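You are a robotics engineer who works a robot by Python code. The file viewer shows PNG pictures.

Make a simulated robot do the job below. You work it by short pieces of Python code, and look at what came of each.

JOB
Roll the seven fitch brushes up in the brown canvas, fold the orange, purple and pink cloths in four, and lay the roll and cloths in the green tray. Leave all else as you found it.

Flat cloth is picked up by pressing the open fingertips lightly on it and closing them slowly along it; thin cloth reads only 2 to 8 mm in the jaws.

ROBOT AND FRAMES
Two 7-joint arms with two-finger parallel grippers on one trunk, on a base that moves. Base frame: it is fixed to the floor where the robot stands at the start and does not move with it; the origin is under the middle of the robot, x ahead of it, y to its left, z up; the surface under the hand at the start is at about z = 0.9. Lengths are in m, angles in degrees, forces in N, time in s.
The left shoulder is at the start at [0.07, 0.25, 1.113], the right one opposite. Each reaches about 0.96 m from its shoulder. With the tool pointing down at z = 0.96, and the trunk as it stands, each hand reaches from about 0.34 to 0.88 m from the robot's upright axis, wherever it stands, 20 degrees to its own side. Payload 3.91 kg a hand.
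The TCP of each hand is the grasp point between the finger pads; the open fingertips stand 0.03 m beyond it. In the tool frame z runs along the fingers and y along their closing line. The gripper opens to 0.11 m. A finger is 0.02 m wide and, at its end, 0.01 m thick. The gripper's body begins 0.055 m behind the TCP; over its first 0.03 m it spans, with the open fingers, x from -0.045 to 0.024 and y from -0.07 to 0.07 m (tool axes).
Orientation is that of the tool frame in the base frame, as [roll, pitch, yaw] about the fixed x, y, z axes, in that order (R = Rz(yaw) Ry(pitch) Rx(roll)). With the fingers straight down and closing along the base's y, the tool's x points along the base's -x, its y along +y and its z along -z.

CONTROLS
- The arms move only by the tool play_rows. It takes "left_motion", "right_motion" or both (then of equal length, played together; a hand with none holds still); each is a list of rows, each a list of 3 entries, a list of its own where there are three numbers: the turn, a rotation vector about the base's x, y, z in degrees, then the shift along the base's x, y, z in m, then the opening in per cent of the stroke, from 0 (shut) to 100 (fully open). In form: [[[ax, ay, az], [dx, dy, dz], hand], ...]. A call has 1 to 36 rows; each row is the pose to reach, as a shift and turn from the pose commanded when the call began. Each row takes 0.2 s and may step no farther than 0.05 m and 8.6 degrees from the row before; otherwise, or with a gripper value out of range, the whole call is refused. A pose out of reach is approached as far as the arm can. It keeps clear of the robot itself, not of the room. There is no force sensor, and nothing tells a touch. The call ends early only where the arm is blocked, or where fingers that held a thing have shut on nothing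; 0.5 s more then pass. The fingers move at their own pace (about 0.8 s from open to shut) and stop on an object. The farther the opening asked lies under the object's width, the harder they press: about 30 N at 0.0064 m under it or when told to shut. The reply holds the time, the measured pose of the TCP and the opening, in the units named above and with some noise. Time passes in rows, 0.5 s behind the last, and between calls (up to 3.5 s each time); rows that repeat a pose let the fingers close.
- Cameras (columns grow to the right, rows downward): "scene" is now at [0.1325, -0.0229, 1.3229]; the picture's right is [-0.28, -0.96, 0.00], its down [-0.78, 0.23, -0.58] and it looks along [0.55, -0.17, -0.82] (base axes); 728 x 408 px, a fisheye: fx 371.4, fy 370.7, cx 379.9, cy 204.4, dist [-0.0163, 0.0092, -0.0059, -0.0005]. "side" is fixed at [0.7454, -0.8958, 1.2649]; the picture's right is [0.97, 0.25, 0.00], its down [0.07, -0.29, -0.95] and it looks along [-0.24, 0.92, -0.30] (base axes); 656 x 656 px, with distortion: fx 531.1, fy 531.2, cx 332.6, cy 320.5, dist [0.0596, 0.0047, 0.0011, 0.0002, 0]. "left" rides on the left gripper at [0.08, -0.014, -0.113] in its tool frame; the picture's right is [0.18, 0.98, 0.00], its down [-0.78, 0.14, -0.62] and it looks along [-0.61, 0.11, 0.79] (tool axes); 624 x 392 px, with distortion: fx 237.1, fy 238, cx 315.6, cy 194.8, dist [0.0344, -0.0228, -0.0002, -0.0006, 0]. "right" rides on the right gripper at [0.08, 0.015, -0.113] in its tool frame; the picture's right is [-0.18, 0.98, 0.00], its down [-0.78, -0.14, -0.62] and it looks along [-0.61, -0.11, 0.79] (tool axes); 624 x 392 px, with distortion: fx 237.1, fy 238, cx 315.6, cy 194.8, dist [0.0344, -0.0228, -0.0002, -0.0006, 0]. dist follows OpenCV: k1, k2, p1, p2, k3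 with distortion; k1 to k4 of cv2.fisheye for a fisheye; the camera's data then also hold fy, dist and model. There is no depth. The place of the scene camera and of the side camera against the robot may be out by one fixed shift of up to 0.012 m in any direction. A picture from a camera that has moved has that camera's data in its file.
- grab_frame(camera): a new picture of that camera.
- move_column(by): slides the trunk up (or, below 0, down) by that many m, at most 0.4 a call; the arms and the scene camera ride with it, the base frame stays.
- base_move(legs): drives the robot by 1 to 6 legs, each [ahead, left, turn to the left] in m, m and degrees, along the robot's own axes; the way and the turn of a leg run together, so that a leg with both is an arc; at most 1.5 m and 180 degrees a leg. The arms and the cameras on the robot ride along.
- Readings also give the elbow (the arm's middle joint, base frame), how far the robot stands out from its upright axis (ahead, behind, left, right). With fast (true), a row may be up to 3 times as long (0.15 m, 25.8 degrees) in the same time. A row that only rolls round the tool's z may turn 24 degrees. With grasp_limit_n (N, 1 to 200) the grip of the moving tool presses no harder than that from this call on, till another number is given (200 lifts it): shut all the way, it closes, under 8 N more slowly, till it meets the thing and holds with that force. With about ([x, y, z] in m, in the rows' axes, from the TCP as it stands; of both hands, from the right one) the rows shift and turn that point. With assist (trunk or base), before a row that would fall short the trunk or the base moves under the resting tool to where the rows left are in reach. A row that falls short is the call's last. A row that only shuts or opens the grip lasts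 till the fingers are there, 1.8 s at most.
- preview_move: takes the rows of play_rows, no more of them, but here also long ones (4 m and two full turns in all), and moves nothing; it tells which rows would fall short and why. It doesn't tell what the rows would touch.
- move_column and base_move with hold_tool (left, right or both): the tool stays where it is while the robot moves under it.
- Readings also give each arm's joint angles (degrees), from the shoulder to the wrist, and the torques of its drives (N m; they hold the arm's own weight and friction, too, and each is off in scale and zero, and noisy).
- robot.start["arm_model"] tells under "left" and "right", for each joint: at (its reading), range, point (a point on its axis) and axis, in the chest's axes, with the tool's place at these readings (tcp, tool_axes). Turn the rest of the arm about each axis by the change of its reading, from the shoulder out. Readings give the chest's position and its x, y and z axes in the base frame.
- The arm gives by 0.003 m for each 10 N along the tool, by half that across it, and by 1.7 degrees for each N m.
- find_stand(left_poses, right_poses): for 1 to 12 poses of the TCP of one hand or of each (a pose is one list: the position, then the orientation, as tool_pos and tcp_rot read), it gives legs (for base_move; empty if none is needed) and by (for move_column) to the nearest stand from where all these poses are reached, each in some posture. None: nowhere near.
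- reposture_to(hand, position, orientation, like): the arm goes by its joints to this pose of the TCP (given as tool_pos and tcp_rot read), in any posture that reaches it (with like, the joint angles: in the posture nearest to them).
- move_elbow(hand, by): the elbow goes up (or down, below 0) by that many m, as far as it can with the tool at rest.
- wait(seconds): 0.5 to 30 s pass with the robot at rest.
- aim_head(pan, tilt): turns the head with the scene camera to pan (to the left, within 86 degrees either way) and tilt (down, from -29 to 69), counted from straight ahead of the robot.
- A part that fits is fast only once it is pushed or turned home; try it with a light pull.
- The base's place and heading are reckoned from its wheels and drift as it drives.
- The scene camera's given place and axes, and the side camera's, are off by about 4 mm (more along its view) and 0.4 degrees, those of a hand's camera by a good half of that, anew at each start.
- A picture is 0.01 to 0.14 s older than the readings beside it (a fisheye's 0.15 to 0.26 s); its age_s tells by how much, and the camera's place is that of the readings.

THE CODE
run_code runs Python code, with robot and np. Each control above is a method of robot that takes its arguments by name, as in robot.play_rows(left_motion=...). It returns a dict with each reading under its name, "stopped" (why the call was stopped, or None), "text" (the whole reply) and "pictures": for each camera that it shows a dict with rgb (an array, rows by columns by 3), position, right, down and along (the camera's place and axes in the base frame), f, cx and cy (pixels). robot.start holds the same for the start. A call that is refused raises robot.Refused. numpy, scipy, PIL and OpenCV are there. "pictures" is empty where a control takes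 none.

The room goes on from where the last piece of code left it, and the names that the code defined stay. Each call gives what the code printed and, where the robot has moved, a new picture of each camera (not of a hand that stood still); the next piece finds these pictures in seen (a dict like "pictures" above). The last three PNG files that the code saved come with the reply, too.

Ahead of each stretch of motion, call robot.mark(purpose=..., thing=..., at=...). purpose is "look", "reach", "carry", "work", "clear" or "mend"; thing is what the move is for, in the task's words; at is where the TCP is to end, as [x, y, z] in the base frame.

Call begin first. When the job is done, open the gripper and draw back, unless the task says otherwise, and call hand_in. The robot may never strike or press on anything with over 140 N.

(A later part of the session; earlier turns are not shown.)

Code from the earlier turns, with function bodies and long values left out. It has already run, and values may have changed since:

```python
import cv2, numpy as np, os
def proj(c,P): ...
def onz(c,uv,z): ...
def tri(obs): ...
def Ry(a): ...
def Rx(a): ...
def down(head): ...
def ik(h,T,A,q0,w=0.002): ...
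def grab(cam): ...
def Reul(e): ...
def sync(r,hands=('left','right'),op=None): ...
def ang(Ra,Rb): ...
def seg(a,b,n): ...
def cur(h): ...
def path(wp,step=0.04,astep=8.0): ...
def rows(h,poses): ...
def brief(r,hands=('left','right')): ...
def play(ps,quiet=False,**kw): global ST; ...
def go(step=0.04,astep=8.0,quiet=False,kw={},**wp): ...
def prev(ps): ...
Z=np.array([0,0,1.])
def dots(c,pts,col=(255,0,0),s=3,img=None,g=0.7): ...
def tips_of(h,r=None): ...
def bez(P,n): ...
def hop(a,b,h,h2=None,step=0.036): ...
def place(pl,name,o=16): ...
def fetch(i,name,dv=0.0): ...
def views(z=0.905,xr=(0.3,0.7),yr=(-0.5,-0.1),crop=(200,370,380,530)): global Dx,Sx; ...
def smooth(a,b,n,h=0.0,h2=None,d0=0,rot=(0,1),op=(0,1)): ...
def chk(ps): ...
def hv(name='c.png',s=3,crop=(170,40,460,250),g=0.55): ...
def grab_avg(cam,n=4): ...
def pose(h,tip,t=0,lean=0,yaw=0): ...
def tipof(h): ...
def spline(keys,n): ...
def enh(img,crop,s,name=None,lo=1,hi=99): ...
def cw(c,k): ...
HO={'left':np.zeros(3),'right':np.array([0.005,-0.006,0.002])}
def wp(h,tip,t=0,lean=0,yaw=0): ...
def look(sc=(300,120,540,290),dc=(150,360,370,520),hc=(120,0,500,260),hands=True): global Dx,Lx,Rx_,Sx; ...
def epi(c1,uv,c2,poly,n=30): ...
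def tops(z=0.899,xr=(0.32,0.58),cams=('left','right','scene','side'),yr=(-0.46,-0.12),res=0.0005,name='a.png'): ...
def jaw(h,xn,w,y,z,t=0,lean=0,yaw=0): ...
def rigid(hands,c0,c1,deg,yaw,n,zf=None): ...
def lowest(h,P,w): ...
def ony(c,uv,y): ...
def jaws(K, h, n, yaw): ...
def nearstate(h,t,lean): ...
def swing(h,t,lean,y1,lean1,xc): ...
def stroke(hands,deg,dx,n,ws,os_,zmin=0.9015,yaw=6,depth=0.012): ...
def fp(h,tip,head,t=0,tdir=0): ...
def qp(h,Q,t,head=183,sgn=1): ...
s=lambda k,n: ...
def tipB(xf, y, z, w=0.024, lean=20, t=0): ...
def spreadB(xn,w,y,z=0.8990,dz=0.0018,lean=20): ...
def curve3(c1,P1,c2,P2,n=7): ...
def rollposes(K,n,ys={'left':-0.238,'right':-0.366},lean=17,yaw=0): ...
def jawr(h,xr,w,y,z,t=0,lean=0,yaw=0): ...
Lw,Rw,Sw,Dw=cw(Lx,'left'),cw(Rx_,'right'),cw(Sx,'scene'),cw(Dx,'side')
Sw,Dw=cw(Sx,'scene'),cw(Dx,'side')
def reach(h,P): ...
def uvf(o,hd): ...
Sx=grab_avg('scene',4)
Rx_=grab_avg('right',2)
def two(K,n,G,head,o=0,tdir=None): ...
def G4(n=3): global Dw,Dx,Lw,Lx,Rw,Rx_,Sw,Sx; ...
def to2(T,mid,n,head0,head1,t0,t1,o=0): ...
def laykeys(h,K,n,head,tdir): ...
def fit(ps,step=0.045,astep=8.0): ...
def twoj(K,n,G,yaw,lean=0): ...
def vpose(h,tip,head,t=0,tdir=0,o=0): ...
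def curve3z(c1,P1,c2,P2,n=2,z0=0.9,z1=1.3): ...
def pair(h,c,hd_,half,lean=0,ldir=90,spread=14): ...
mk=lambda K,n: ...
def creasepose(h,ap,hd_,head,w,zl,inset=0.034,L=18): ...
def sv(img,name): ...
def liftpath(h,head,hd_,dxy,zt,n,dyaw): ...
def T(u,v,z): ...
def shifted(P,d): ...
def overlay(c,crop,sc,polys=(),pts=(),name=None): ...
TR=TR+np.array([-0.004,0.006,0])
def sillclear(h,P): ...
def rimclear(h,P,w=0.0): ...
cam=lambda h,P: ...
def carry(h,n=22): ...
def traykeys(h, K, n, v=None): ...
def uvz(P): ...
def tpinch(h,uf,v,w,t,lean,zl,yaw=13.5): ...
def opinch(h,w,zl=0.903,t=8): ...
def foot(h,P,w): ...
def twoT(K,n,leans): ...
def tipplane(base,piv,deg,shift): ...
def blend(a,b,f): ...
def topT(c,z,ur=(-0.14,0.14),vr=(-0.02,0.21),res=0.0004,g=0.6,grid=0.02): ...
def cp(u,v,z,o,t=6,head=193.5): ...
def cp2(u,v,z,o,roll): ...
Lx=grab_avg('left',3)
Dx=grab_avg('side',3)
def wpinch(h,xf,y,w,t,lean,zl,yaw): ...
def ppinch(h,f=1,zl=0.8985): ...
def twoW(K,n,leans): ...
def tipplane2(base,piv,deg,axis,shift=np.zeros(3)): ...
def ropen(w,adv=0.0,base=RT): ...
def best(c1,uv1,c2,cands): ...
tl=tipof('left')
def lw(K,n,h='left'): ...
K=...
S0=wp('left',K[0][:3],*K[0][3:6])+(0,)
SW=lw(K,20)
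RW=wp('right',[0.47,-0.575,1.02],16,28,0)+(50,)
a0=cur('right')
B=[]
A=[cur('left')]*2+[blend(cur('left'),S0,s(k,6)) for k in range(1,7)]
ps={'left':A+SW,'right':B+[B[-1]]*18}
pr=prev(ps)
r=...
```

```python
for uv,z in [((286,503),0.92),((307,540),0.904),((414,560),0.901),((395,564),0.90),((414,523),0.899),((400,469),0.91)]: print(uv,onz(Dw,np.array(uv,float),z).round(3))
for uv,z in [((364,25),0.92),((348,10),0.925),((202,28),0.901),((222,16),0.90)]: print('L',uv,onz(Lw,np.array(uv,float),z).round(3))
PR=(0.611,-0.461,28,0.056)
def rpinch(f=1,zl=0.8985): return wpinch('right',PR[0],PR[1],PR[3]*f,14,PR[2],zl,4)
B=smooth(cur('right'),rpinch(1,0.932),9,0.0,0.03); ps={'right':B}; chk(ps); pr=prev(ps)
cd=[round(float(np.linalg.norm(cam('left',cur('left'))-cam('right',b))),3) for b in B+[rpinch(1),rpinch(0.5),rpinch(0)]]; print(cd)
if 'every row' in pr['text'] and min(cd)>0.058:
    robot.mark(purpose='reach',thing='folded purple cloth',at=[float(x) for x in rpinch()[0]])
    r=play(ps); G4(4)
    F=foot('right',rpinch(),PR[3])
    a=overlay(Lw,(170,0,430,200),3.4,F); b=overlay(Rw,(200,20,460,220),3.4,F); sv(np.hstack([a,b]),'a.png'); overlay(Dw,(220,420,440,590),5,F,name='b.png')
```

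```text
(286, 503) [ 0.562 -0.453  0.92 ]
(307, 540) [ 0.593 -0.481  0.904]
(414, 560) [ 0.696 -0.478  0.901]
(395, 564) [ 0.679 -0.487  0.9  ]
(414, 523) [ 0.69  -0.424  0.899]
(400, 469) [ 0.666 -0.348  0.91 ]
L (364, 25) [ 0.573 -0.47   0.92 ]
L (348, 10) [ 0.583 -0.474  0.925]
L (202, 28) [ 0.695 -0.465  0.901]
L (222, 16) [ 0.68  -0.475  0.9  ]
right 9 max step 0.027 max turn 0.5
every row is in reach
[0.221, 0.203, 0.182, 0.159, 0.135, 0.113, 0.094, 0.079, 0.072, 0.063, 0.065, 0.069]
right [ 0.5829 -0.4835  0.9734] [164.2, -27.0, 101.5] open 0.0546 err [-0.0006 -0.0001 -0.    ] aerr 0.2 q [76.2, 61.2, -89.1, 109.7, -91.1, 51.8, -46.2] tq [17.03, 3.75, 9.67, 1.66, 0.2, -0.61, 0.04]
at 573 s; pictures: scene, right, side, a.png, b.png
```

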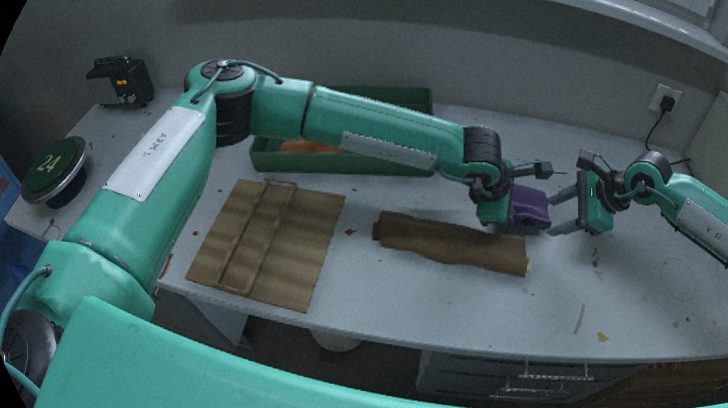

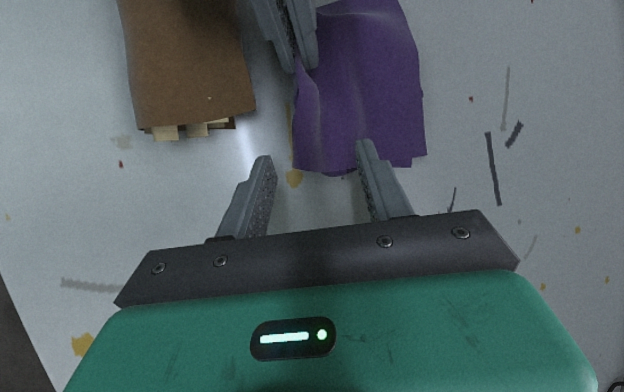

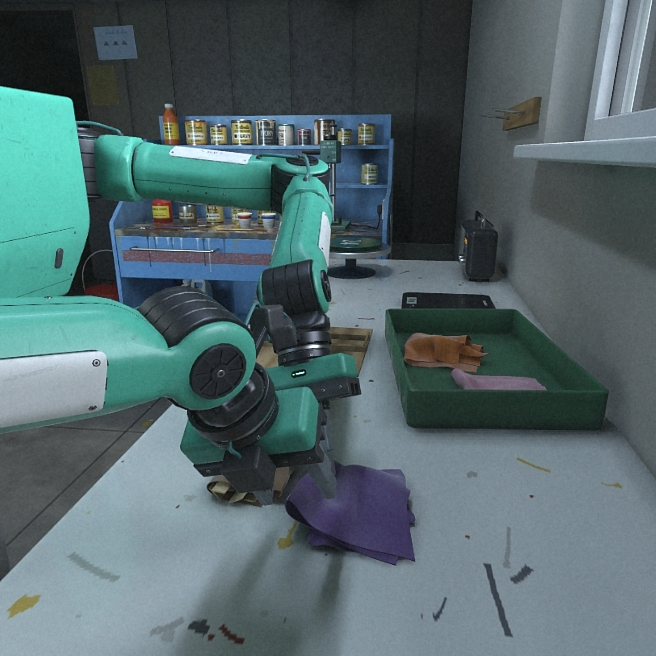

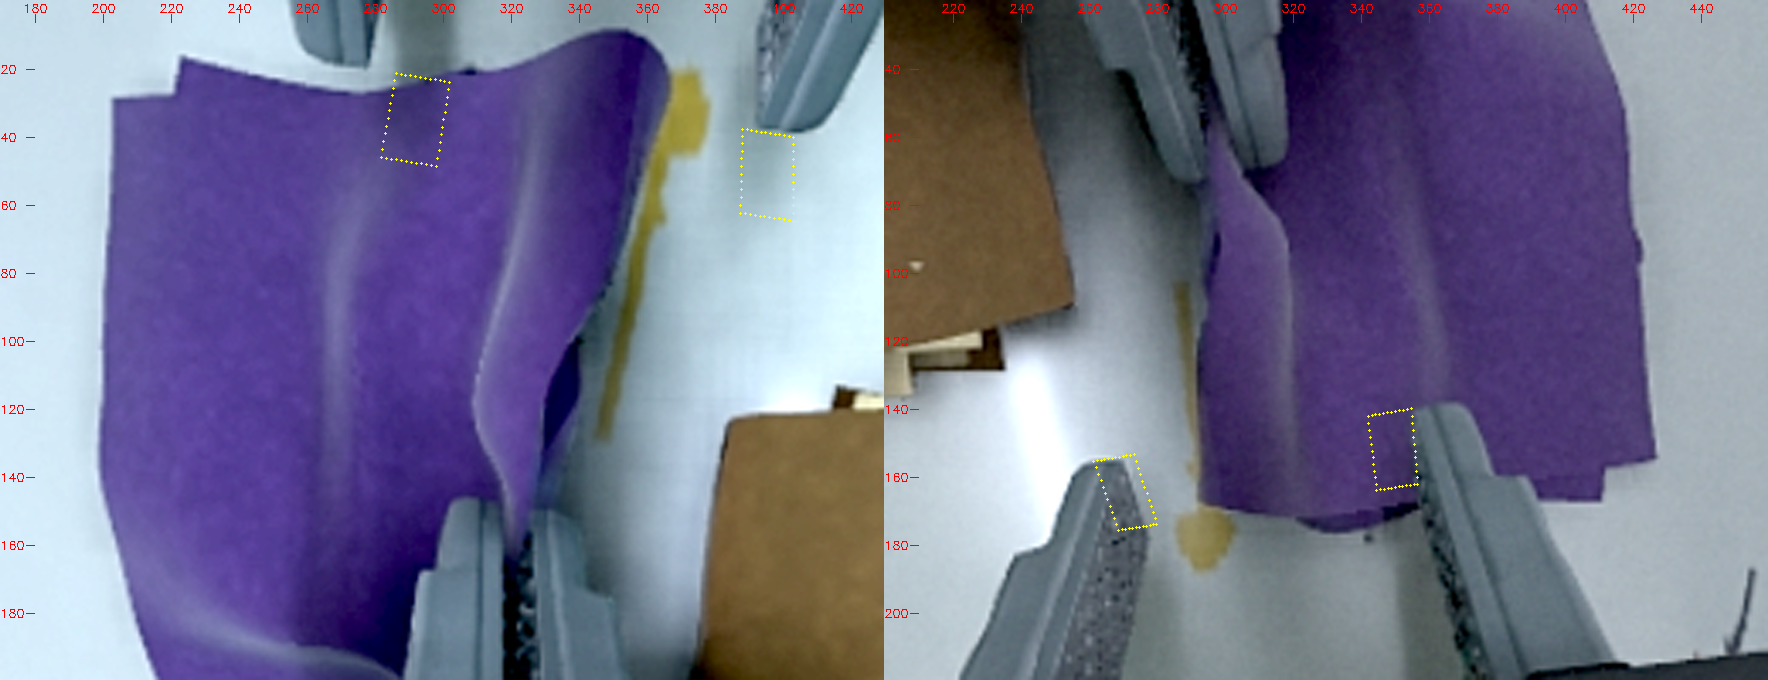

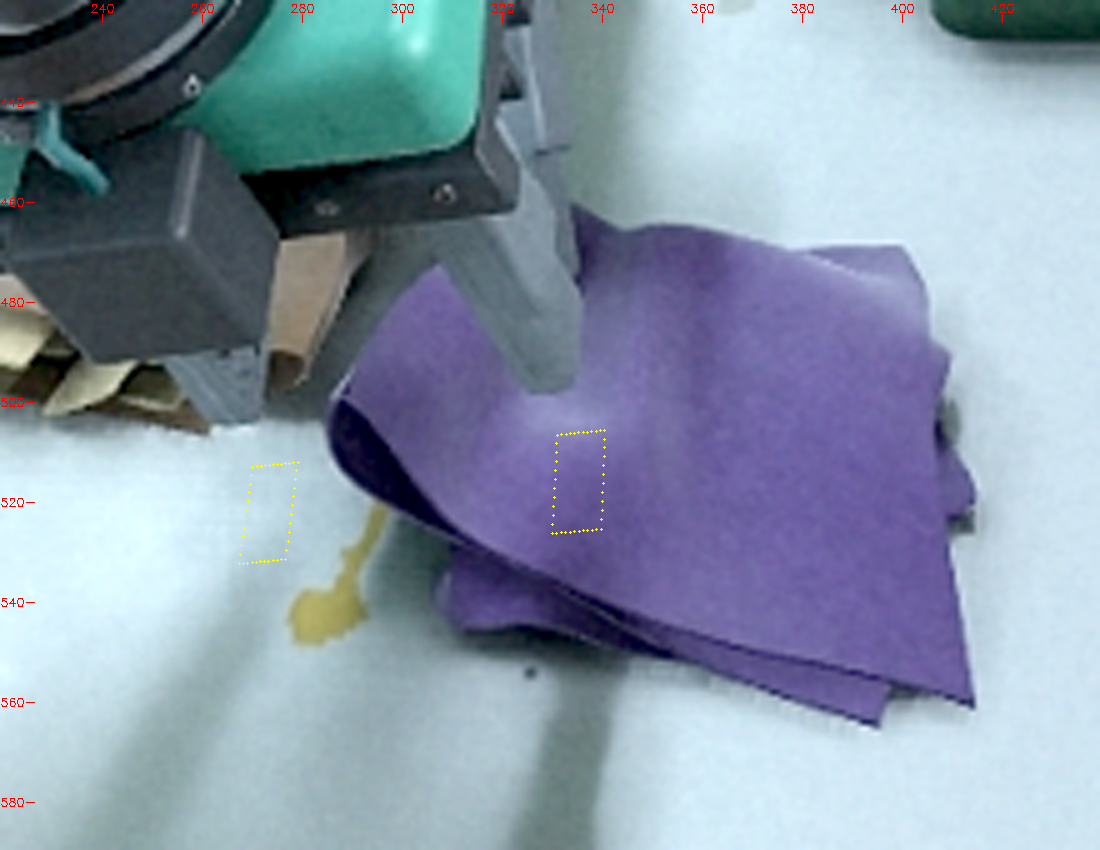

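```python
PR=(0.612,-0.455,30,0.054)
print([round(float(np.linalg.norm(cam('left',cur('left'))-cam('right',b))),3) for b in [rpinch(1),rpinch(0.5),rpinch(0)]])
B=smooth(cur('right'),rpinch(1,0.8988),4)+[rpinch(f,0.8988) for f in np.r_[np.linspace(1,0,11)[1:],0]]
r=play({'right':B}); G4(4)
sv(np.hstack([enh(Lx['rgb'],(170,0,430,220),3.3),enh(Rx_['rgb'],(200,0,460,220),3.3)]),'a.png'); enh(Dx['rgb'],(220,420,440,590),5,'b.png')
```

```text
[0.063, 0.065, 0.069]
right [ 0.6108 -0.4764  0.9374] [163.5, -29.2, 102.1] open 0.0046 err [-0.001   0.      0.0041] aerr 0.4 q [73.5, 57.5, -90.3, 102.3, -88.2, 47.1, -52.3] tq [14.27, 4.98, 5.98, -0.3, -0.44, 0.08, -0.01]
at 577 s; pictures: scene, right, side, a.png, b.png
```

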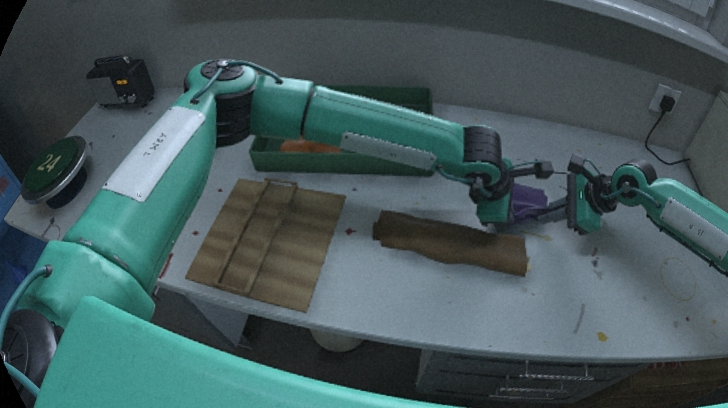

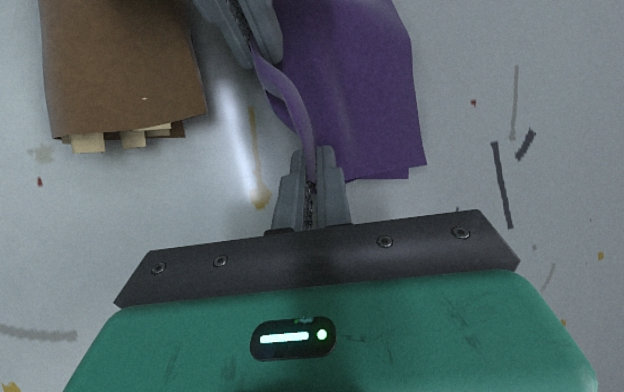

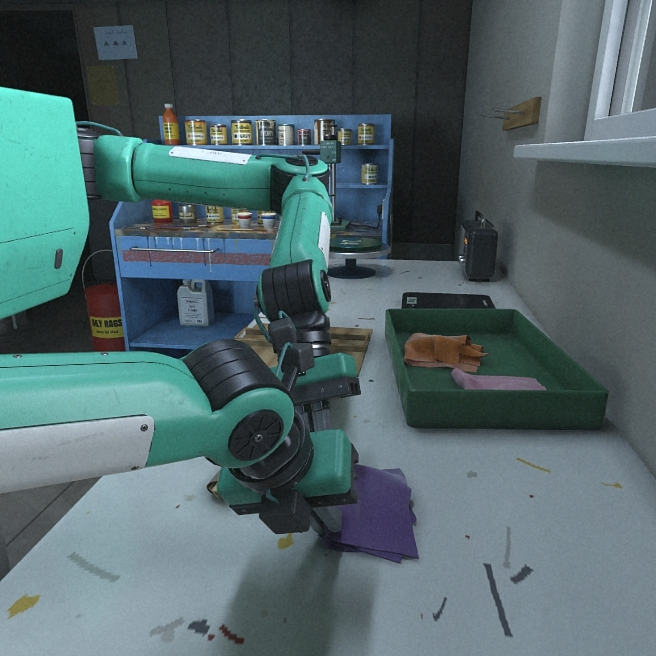

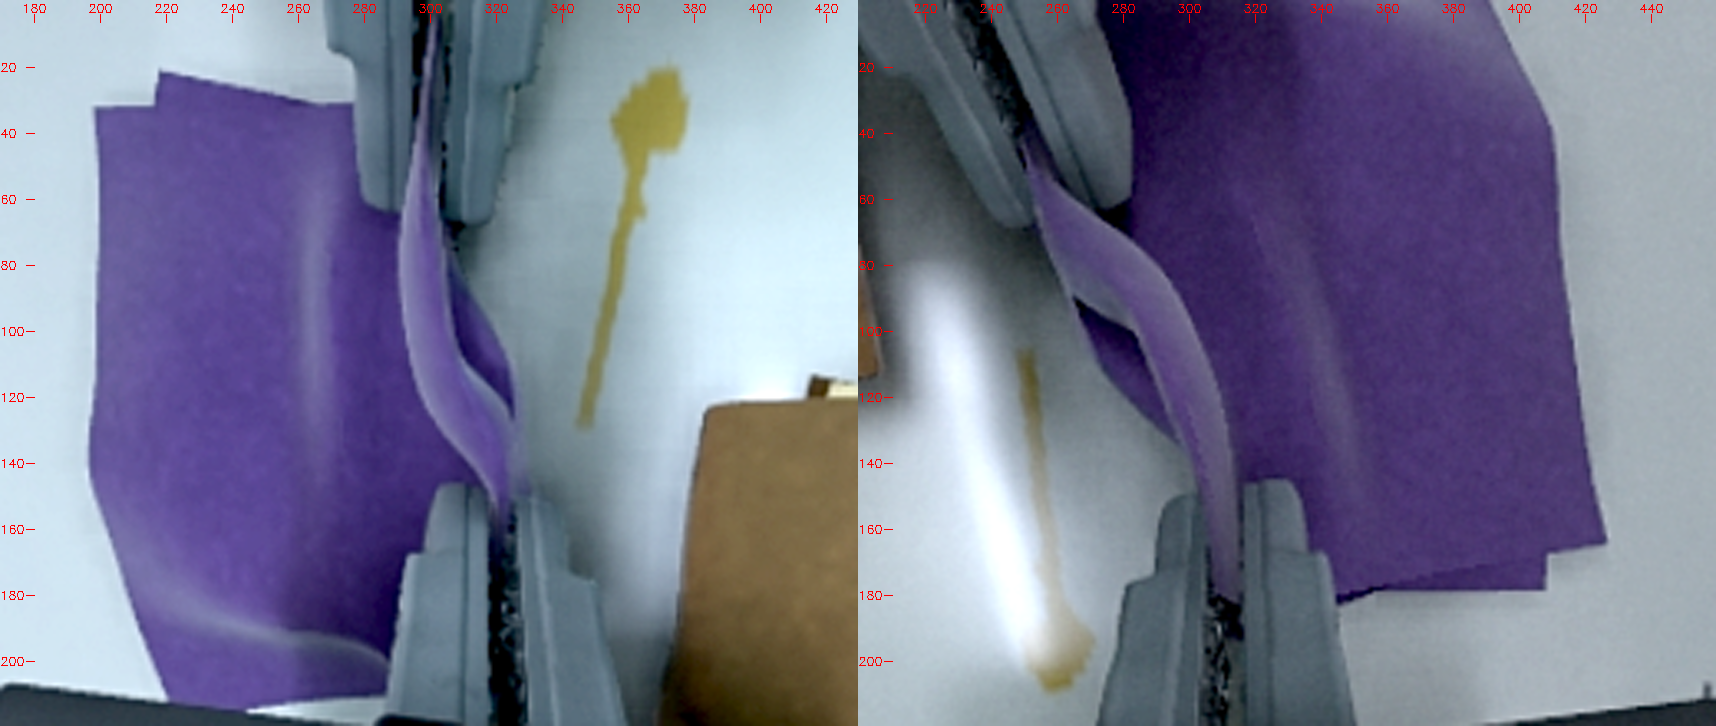

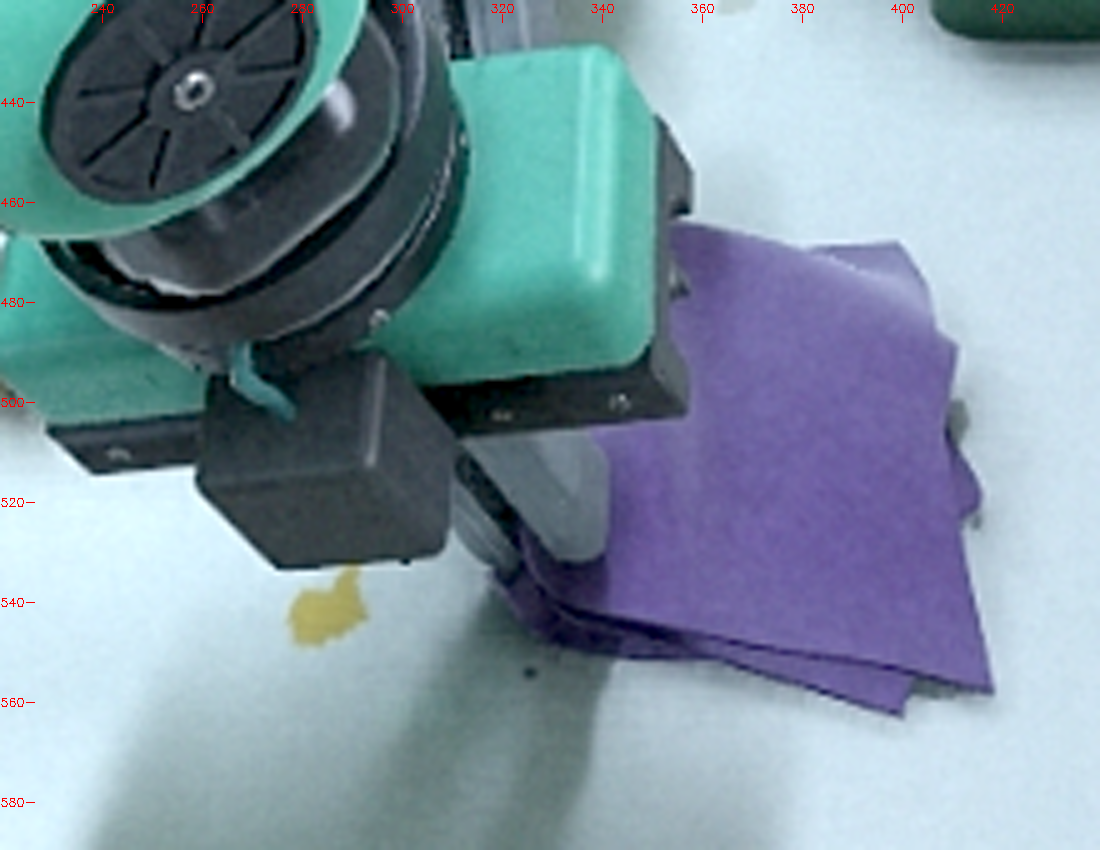

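```python
def twoO(K,n,leans,frame='W'):
    """K rows: a,b,z (left tips), tilt,yaw, du,dv,dz (right tips from the left, in yaw axes), open"""
    out={'left':[],'right':[]}
    for k in spline(K,n):
        uu,vv=uvf(0,k[4]); p=np.array(k[:3]) if frame=='W' else T(k[0],k[1],k[2])
        out['left'].append(wp('left',p,k[3],leans['left'],k[4])+(max(0,k[8]),))
        out['right'].append(wp('right',p+uu*k[5]+vv*k[6]+Z*k[7],k[3],leans['right'],k[4])+(max(0,k[8]),))
    return out
tl,tr=[tipof(h)-HO[h] for h in ('left','right')]; uu,vv=uvf(0,3); d=tr-tl; print(tl,d@uu,d@vv,d[2])
LP={'left':26,'right':30}
K=[(tl[0],tl[1],tl[2],16,3,d@uu,d@vv,d[2]+0.002,0),(0.600,-0.388,0.955,18,4,0.016,-0.069,-0.014,0),(0.625,-0.388,1.005,21,6,0.007,-0.069,-0.020,0),(0.650,-0.386,1.055,23,8,0.002,-0.069,-0.022,0),(0.668,-0.38,1.092,24,9,0.0,-0.069,-0.022,0)]
ps=twoO(K,12,LP); chk(ps); pr=prev(ps)
print(min(np.linalg.norm(cam('left',a)-cam('right',b)) for a,b in zip(ps['left'],ps['right'])))
if 'every row' in pr['text']:
    robot.mark(purpose='carry',thing='folded purple cloth to the green tray',at=[float(x) for x in ps['left'][-1][0]])
    r=play(ps)
    G4(8)
    sv(np.vstack([enh(Lx['rgb'],(150,0,500,240),2.6),enh(Rx_['rgb'],(150,0,500,240),2.6)]),'c.png'); enh(Sx['rgb'],(450,70,600,190),7,'a.png'); enh(Dx['rgb'],(340,280,490,470),5.5,'b.png')
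```

```text
[ 0.588 -0.388  0.915] 0.020460599765832553 -0.06816424177838716 -0.008929302412623352
left 12 max step 0.019 max turn 1.3
right 12 max step 0.018 max turn 2.7
every row is in reach
0.06518660794646149
left [ 0.6552 -0.369   1.1165] [-153.5, -23.7, -92.5] open 0.004 err [ 0.0001 -0.0003 -0.0001] aerr 0.3 q [98.3, 9.7, -96.7, 85.2, -100.4, 55.0, -11.4] tq [27.16, 2.47, 8.64, -0.82, -0.37, -0.33, 0.04]
right [ 0.6755 -0.4711  1.0957] [152.7, -27.3, 112.3] open 0.0034 err [-0.0002 -0.0005 -0.    ] aerr 0.2 q [85.1, 55.3, -82.9, 97.4, -81.0, 57.0, -60.8] tq [18.75, 2.68, 10.64, 0.16, 0.06, -0.49, -0.07]
at 580 s; pictures: scene, right, left, side, c.png, a.png, b.png
```

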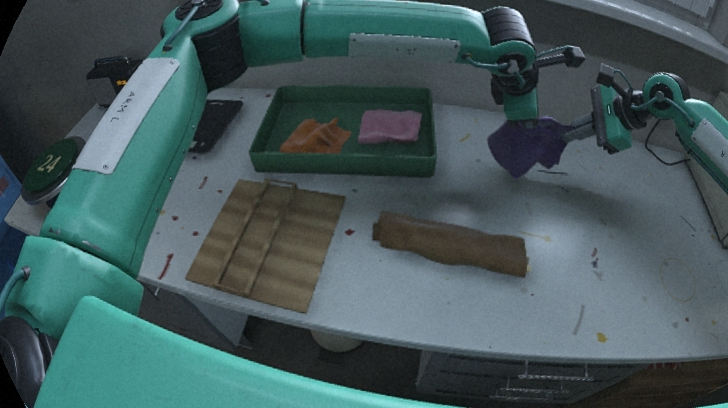

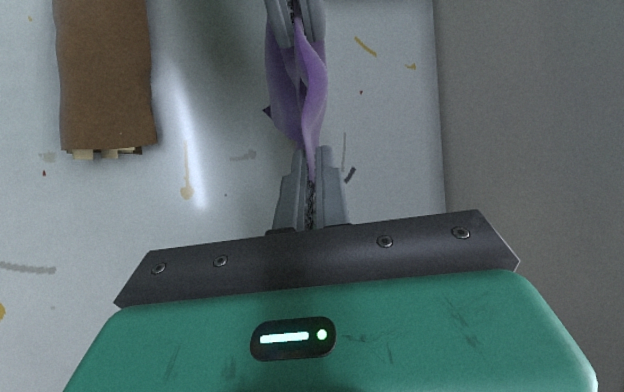

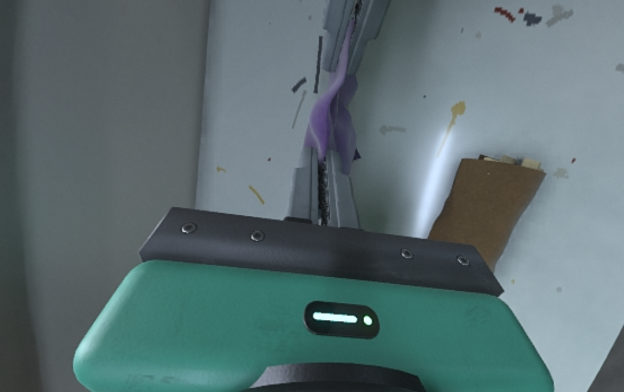

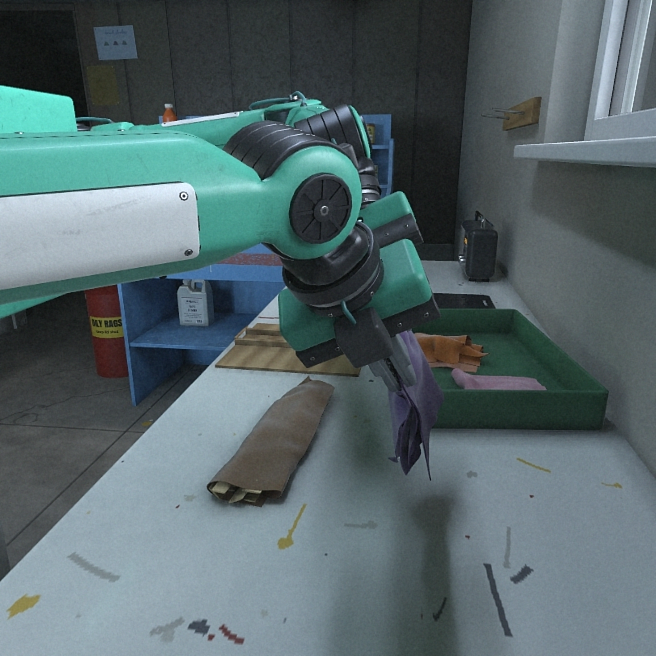

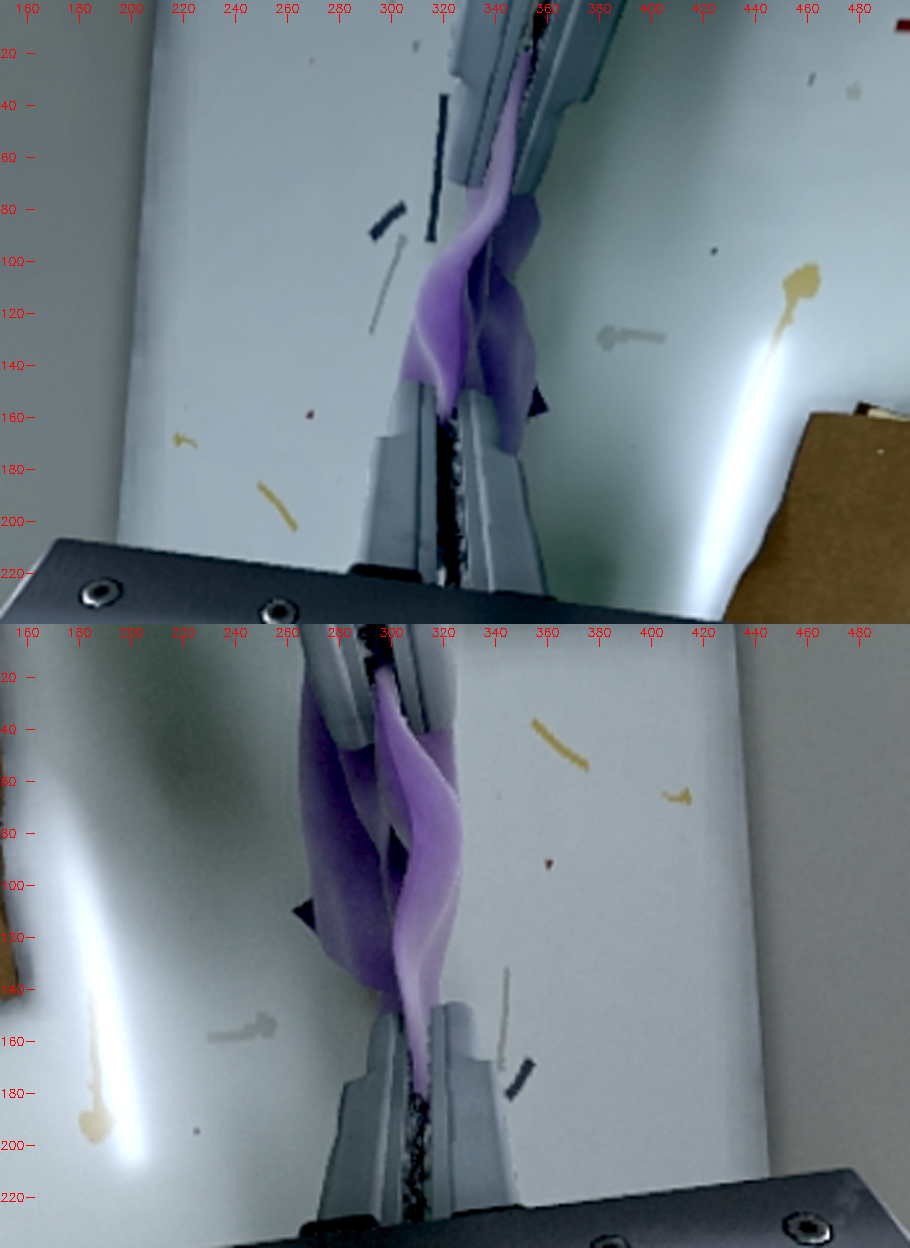

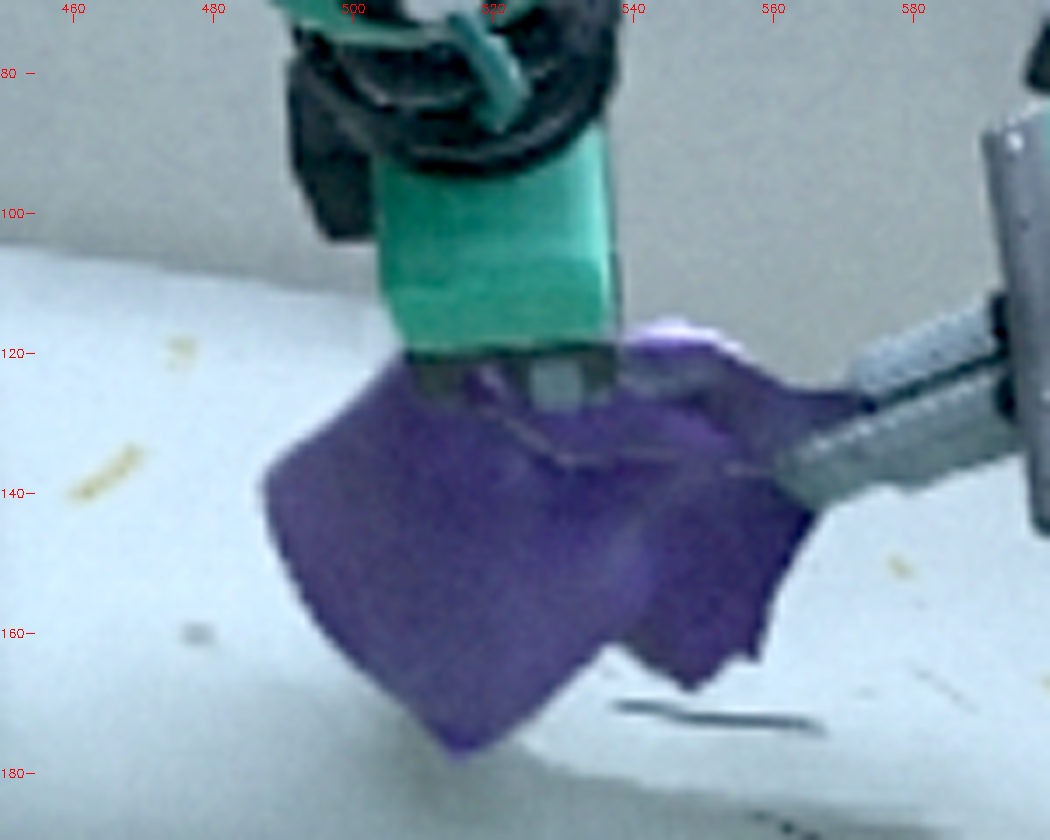

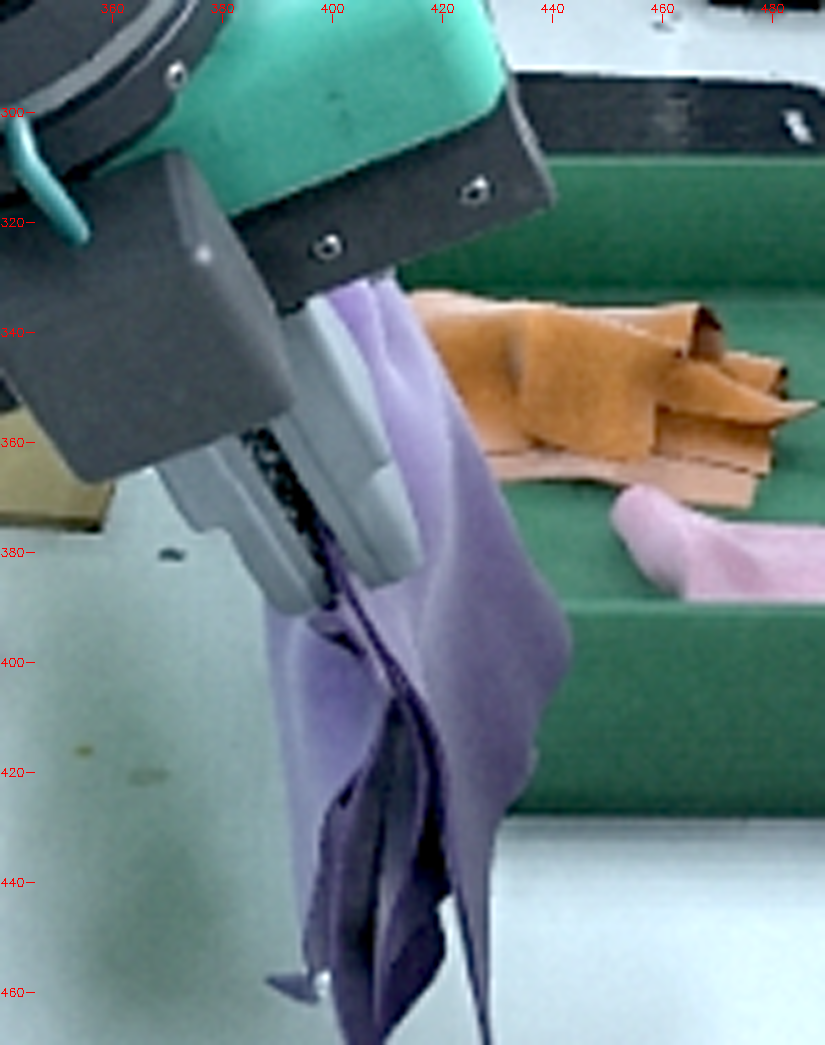

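```python
G4(20)
enh(Sx['rgb'],(480,112,580,185),11,'a.png',lo=1,hi=45); enh(Dx['rgb'],(378,375,448,490),10,'b.png',lo=0.5,hi=70)
sv(np.hstack([enh(Lx['rgb'],(300,60,375,190),7,lo=1,hi=55),enh(Rx_['rgb'],(250,20,325,150),7,lo=1,hi=55)]),'c.png')
p,e=tri([(Lw,np.array([360,157.])),(Rw,np.array([262,110.])),(Dw,np.array([388,458.]))]); print('tip',p.round(3),e,proj(Sw,p))
for a in [(516,178),(548,168),(558,164),(487,138)]:
    best(Sw,a,Dw,[(405,476),(429,479),(397,461),(443,397),(420,450)])
```

```text
tip [ 0.658 -0.387  0.947] [0.0025, 0.0007, 0.0018] [516.0292 180.4572]
   (516, 178) (405, 476) [ 0.678 -0.39   0.932] 0.0027 L [350. 150.] R [278. 118.]
   (516, 178) (429, 479) [ 0.697 -0.389  0.924] 0.0058 L [338. 147.] R [292. 119.]
   (516, 178) (397, 461) [ 0.667 -0.387  0.945] 0.0006 L [356. 155.] R [270. 111.]
   (516, 178) (443, 397) [ 0.682 -0.37   0.984] 0.0413 L [332. 164.] R [291.  85.]
   (516, 178) (420, 450) [ 0.681 -0.382  0.948] 0.0127 L [343. 155.] R [283. 108.]
   (548, 168) (405, 476) [ 0.685 -0.449  0.973] 0.0045 L [356.  95.] R [292. 165.]
   (548, 168) (429, 479) [ 0.702 -0.449  0.967] 0.003 L [342.  92.] R [306. 166.]
   (548, 168) (397, 461) [ 0.675 -0.445  0.983] 0.0026 L [361.  98.] R [285. 161.]
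   (548, 168) (443, 397) [ 0.689 -0.429  1.017] 0.0346 L [337. 103.] R [307. 141.]
   (548, 168) (420, 450) [ 0.688 -0.441  0.986] 0.0091 L [348.  98.] R [298. 157.]
   (558, 164) (405, 476) [ 0.687 -0.467  0.986] 0.0059 L [357.  72.] R [298. 183.]
   (558, 164) (429, 479) [ 0.704 -0.468  0.98 ] 0.0012 L [343.  70.] R [311. 183.]
   (558, 164) (397, 461) [ 0.678 -0.463  0.996] 0.004 L [363.  76.] R [291. 179.]
   (558, 164) (443, 397) [ 0.691 -0.447  1.028] 0.0316 L [337.  79.] R [313. 161.]
   (558, 164) (420, 450) [ 0.69  -0.46   0.998] 0.0072 L [350.  75.] R [303. 175.]
   (487, 138) (405, 476) [ 0.701 -0.336  0.945] 0.051 L [319. 183.] R [299.  69.]
   (487, 138) (429, 479) [ 0.724 -0.333  0.936] 0.0432 L [306. 180.] R [314.  72.]
   (487, 138) (397, 461) [ 0.689 -0.333  0.958] 0.0476 L [324. 189.] R [291.  60.]
   (487, 138) (443, 397) [ 0.71  -0.311  0.992] 0.002 L [294. 204.] R [319.  22.]
   (487, 138) (420, 450) [ 0.706 -0.326  0.959] 0.0342 L [310. 190.] R [306.  55.]
at 580 s; pictures: a.png, b.png, c.png
```

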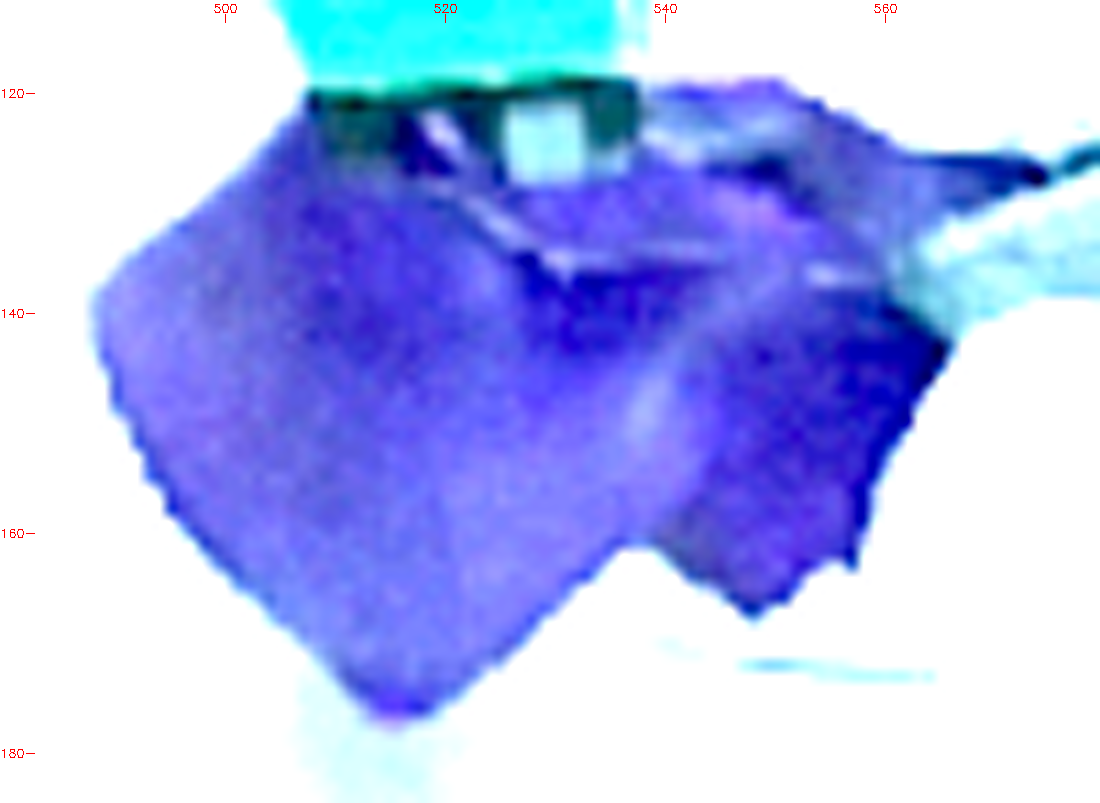

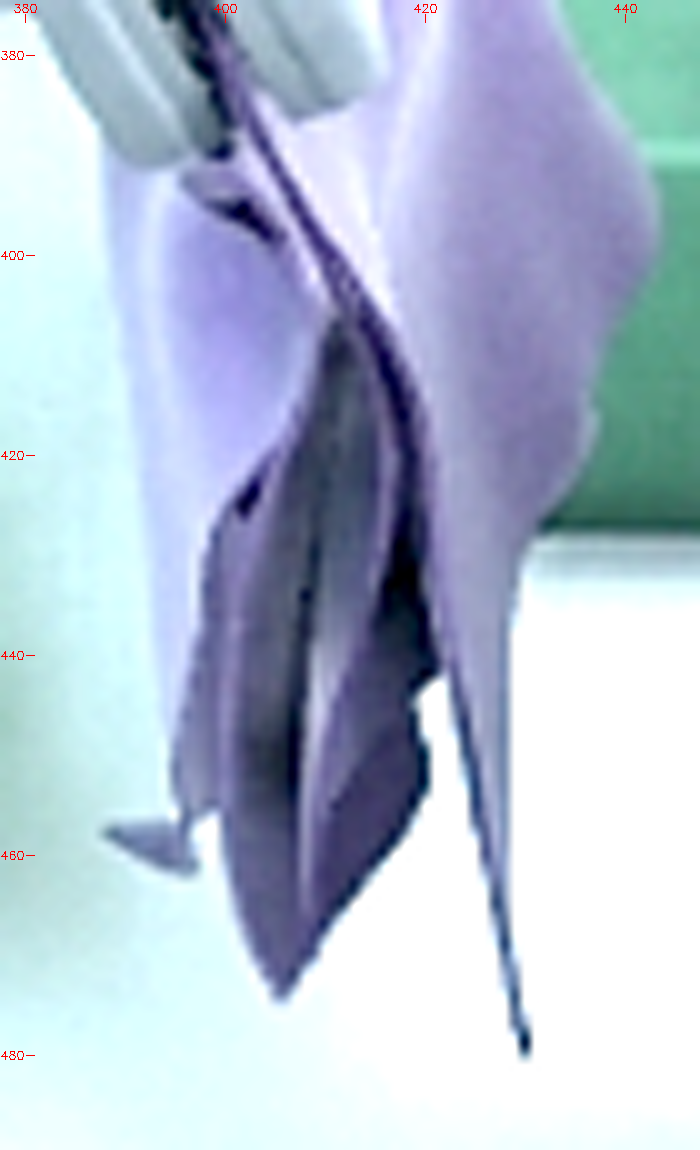

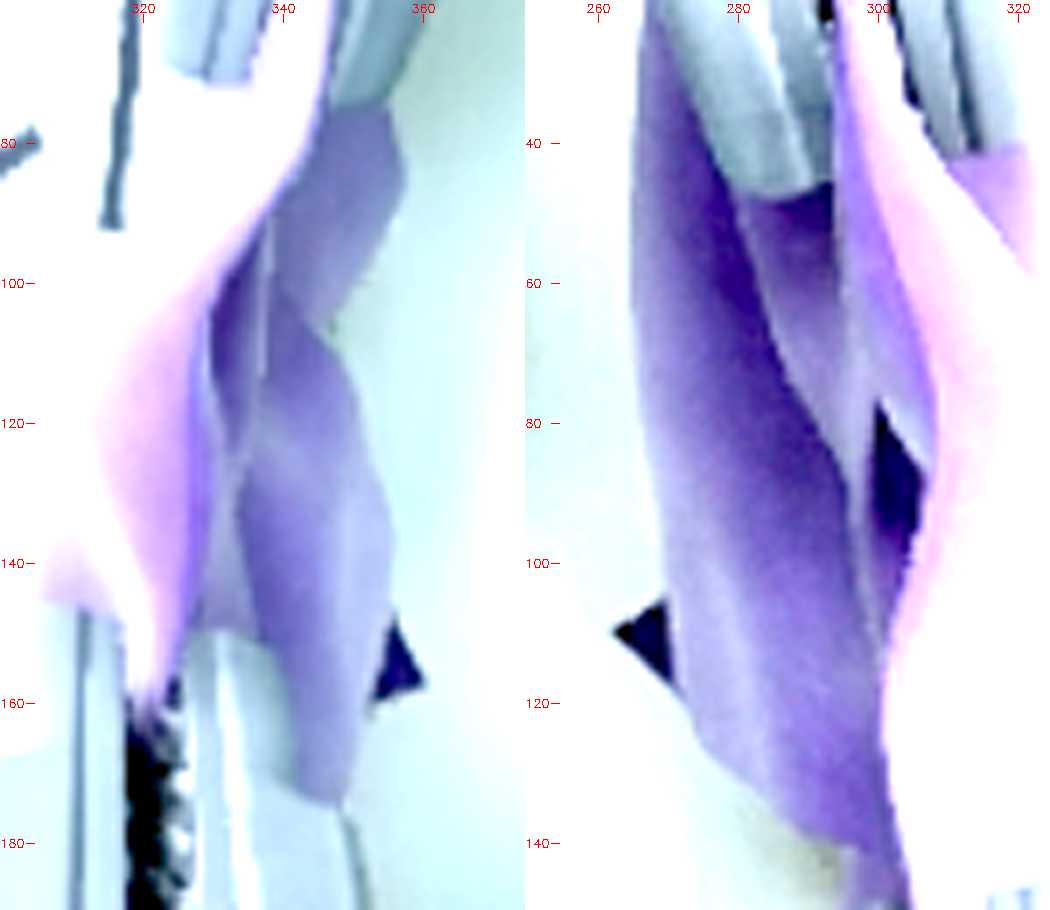

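```python
robot.mark(purpose='carry',thing='folded purple cloth to the green tray',at=[0.66,-0.223,1.117])
r=robot.base_move(legs=[[0.02,0.145,0.0]]); ST=r; sync(r); print(r['robot x, y, heading'])
G4(4)
tips=[tipof(h)-HO[h] for h in ('left','right')]; print(tips)
overlay(Sw,(280,70,560,210),4.2,[TR],tips,'a.png'); overlay(Dw,(330,250,630,450),3.6,[TR-np.array([-0.004,0.006,0])],tips,'b.png')
sv(np.hstack([overlay(Lw,(100,0,500,260),2.2,[TR]),overlay(Rw,(150,0,550,260),2.2,[TR])]),'c.png')
```

```text
[-0.0109, -0.1569, 6.3]
[array([ 0.6727, -0.2363,  1.0918]), array([ 0.6833, -0.3044,  1.0692])]
at 583 s; pictures: scene, right, left, side, a.png, b.png, c.png
```

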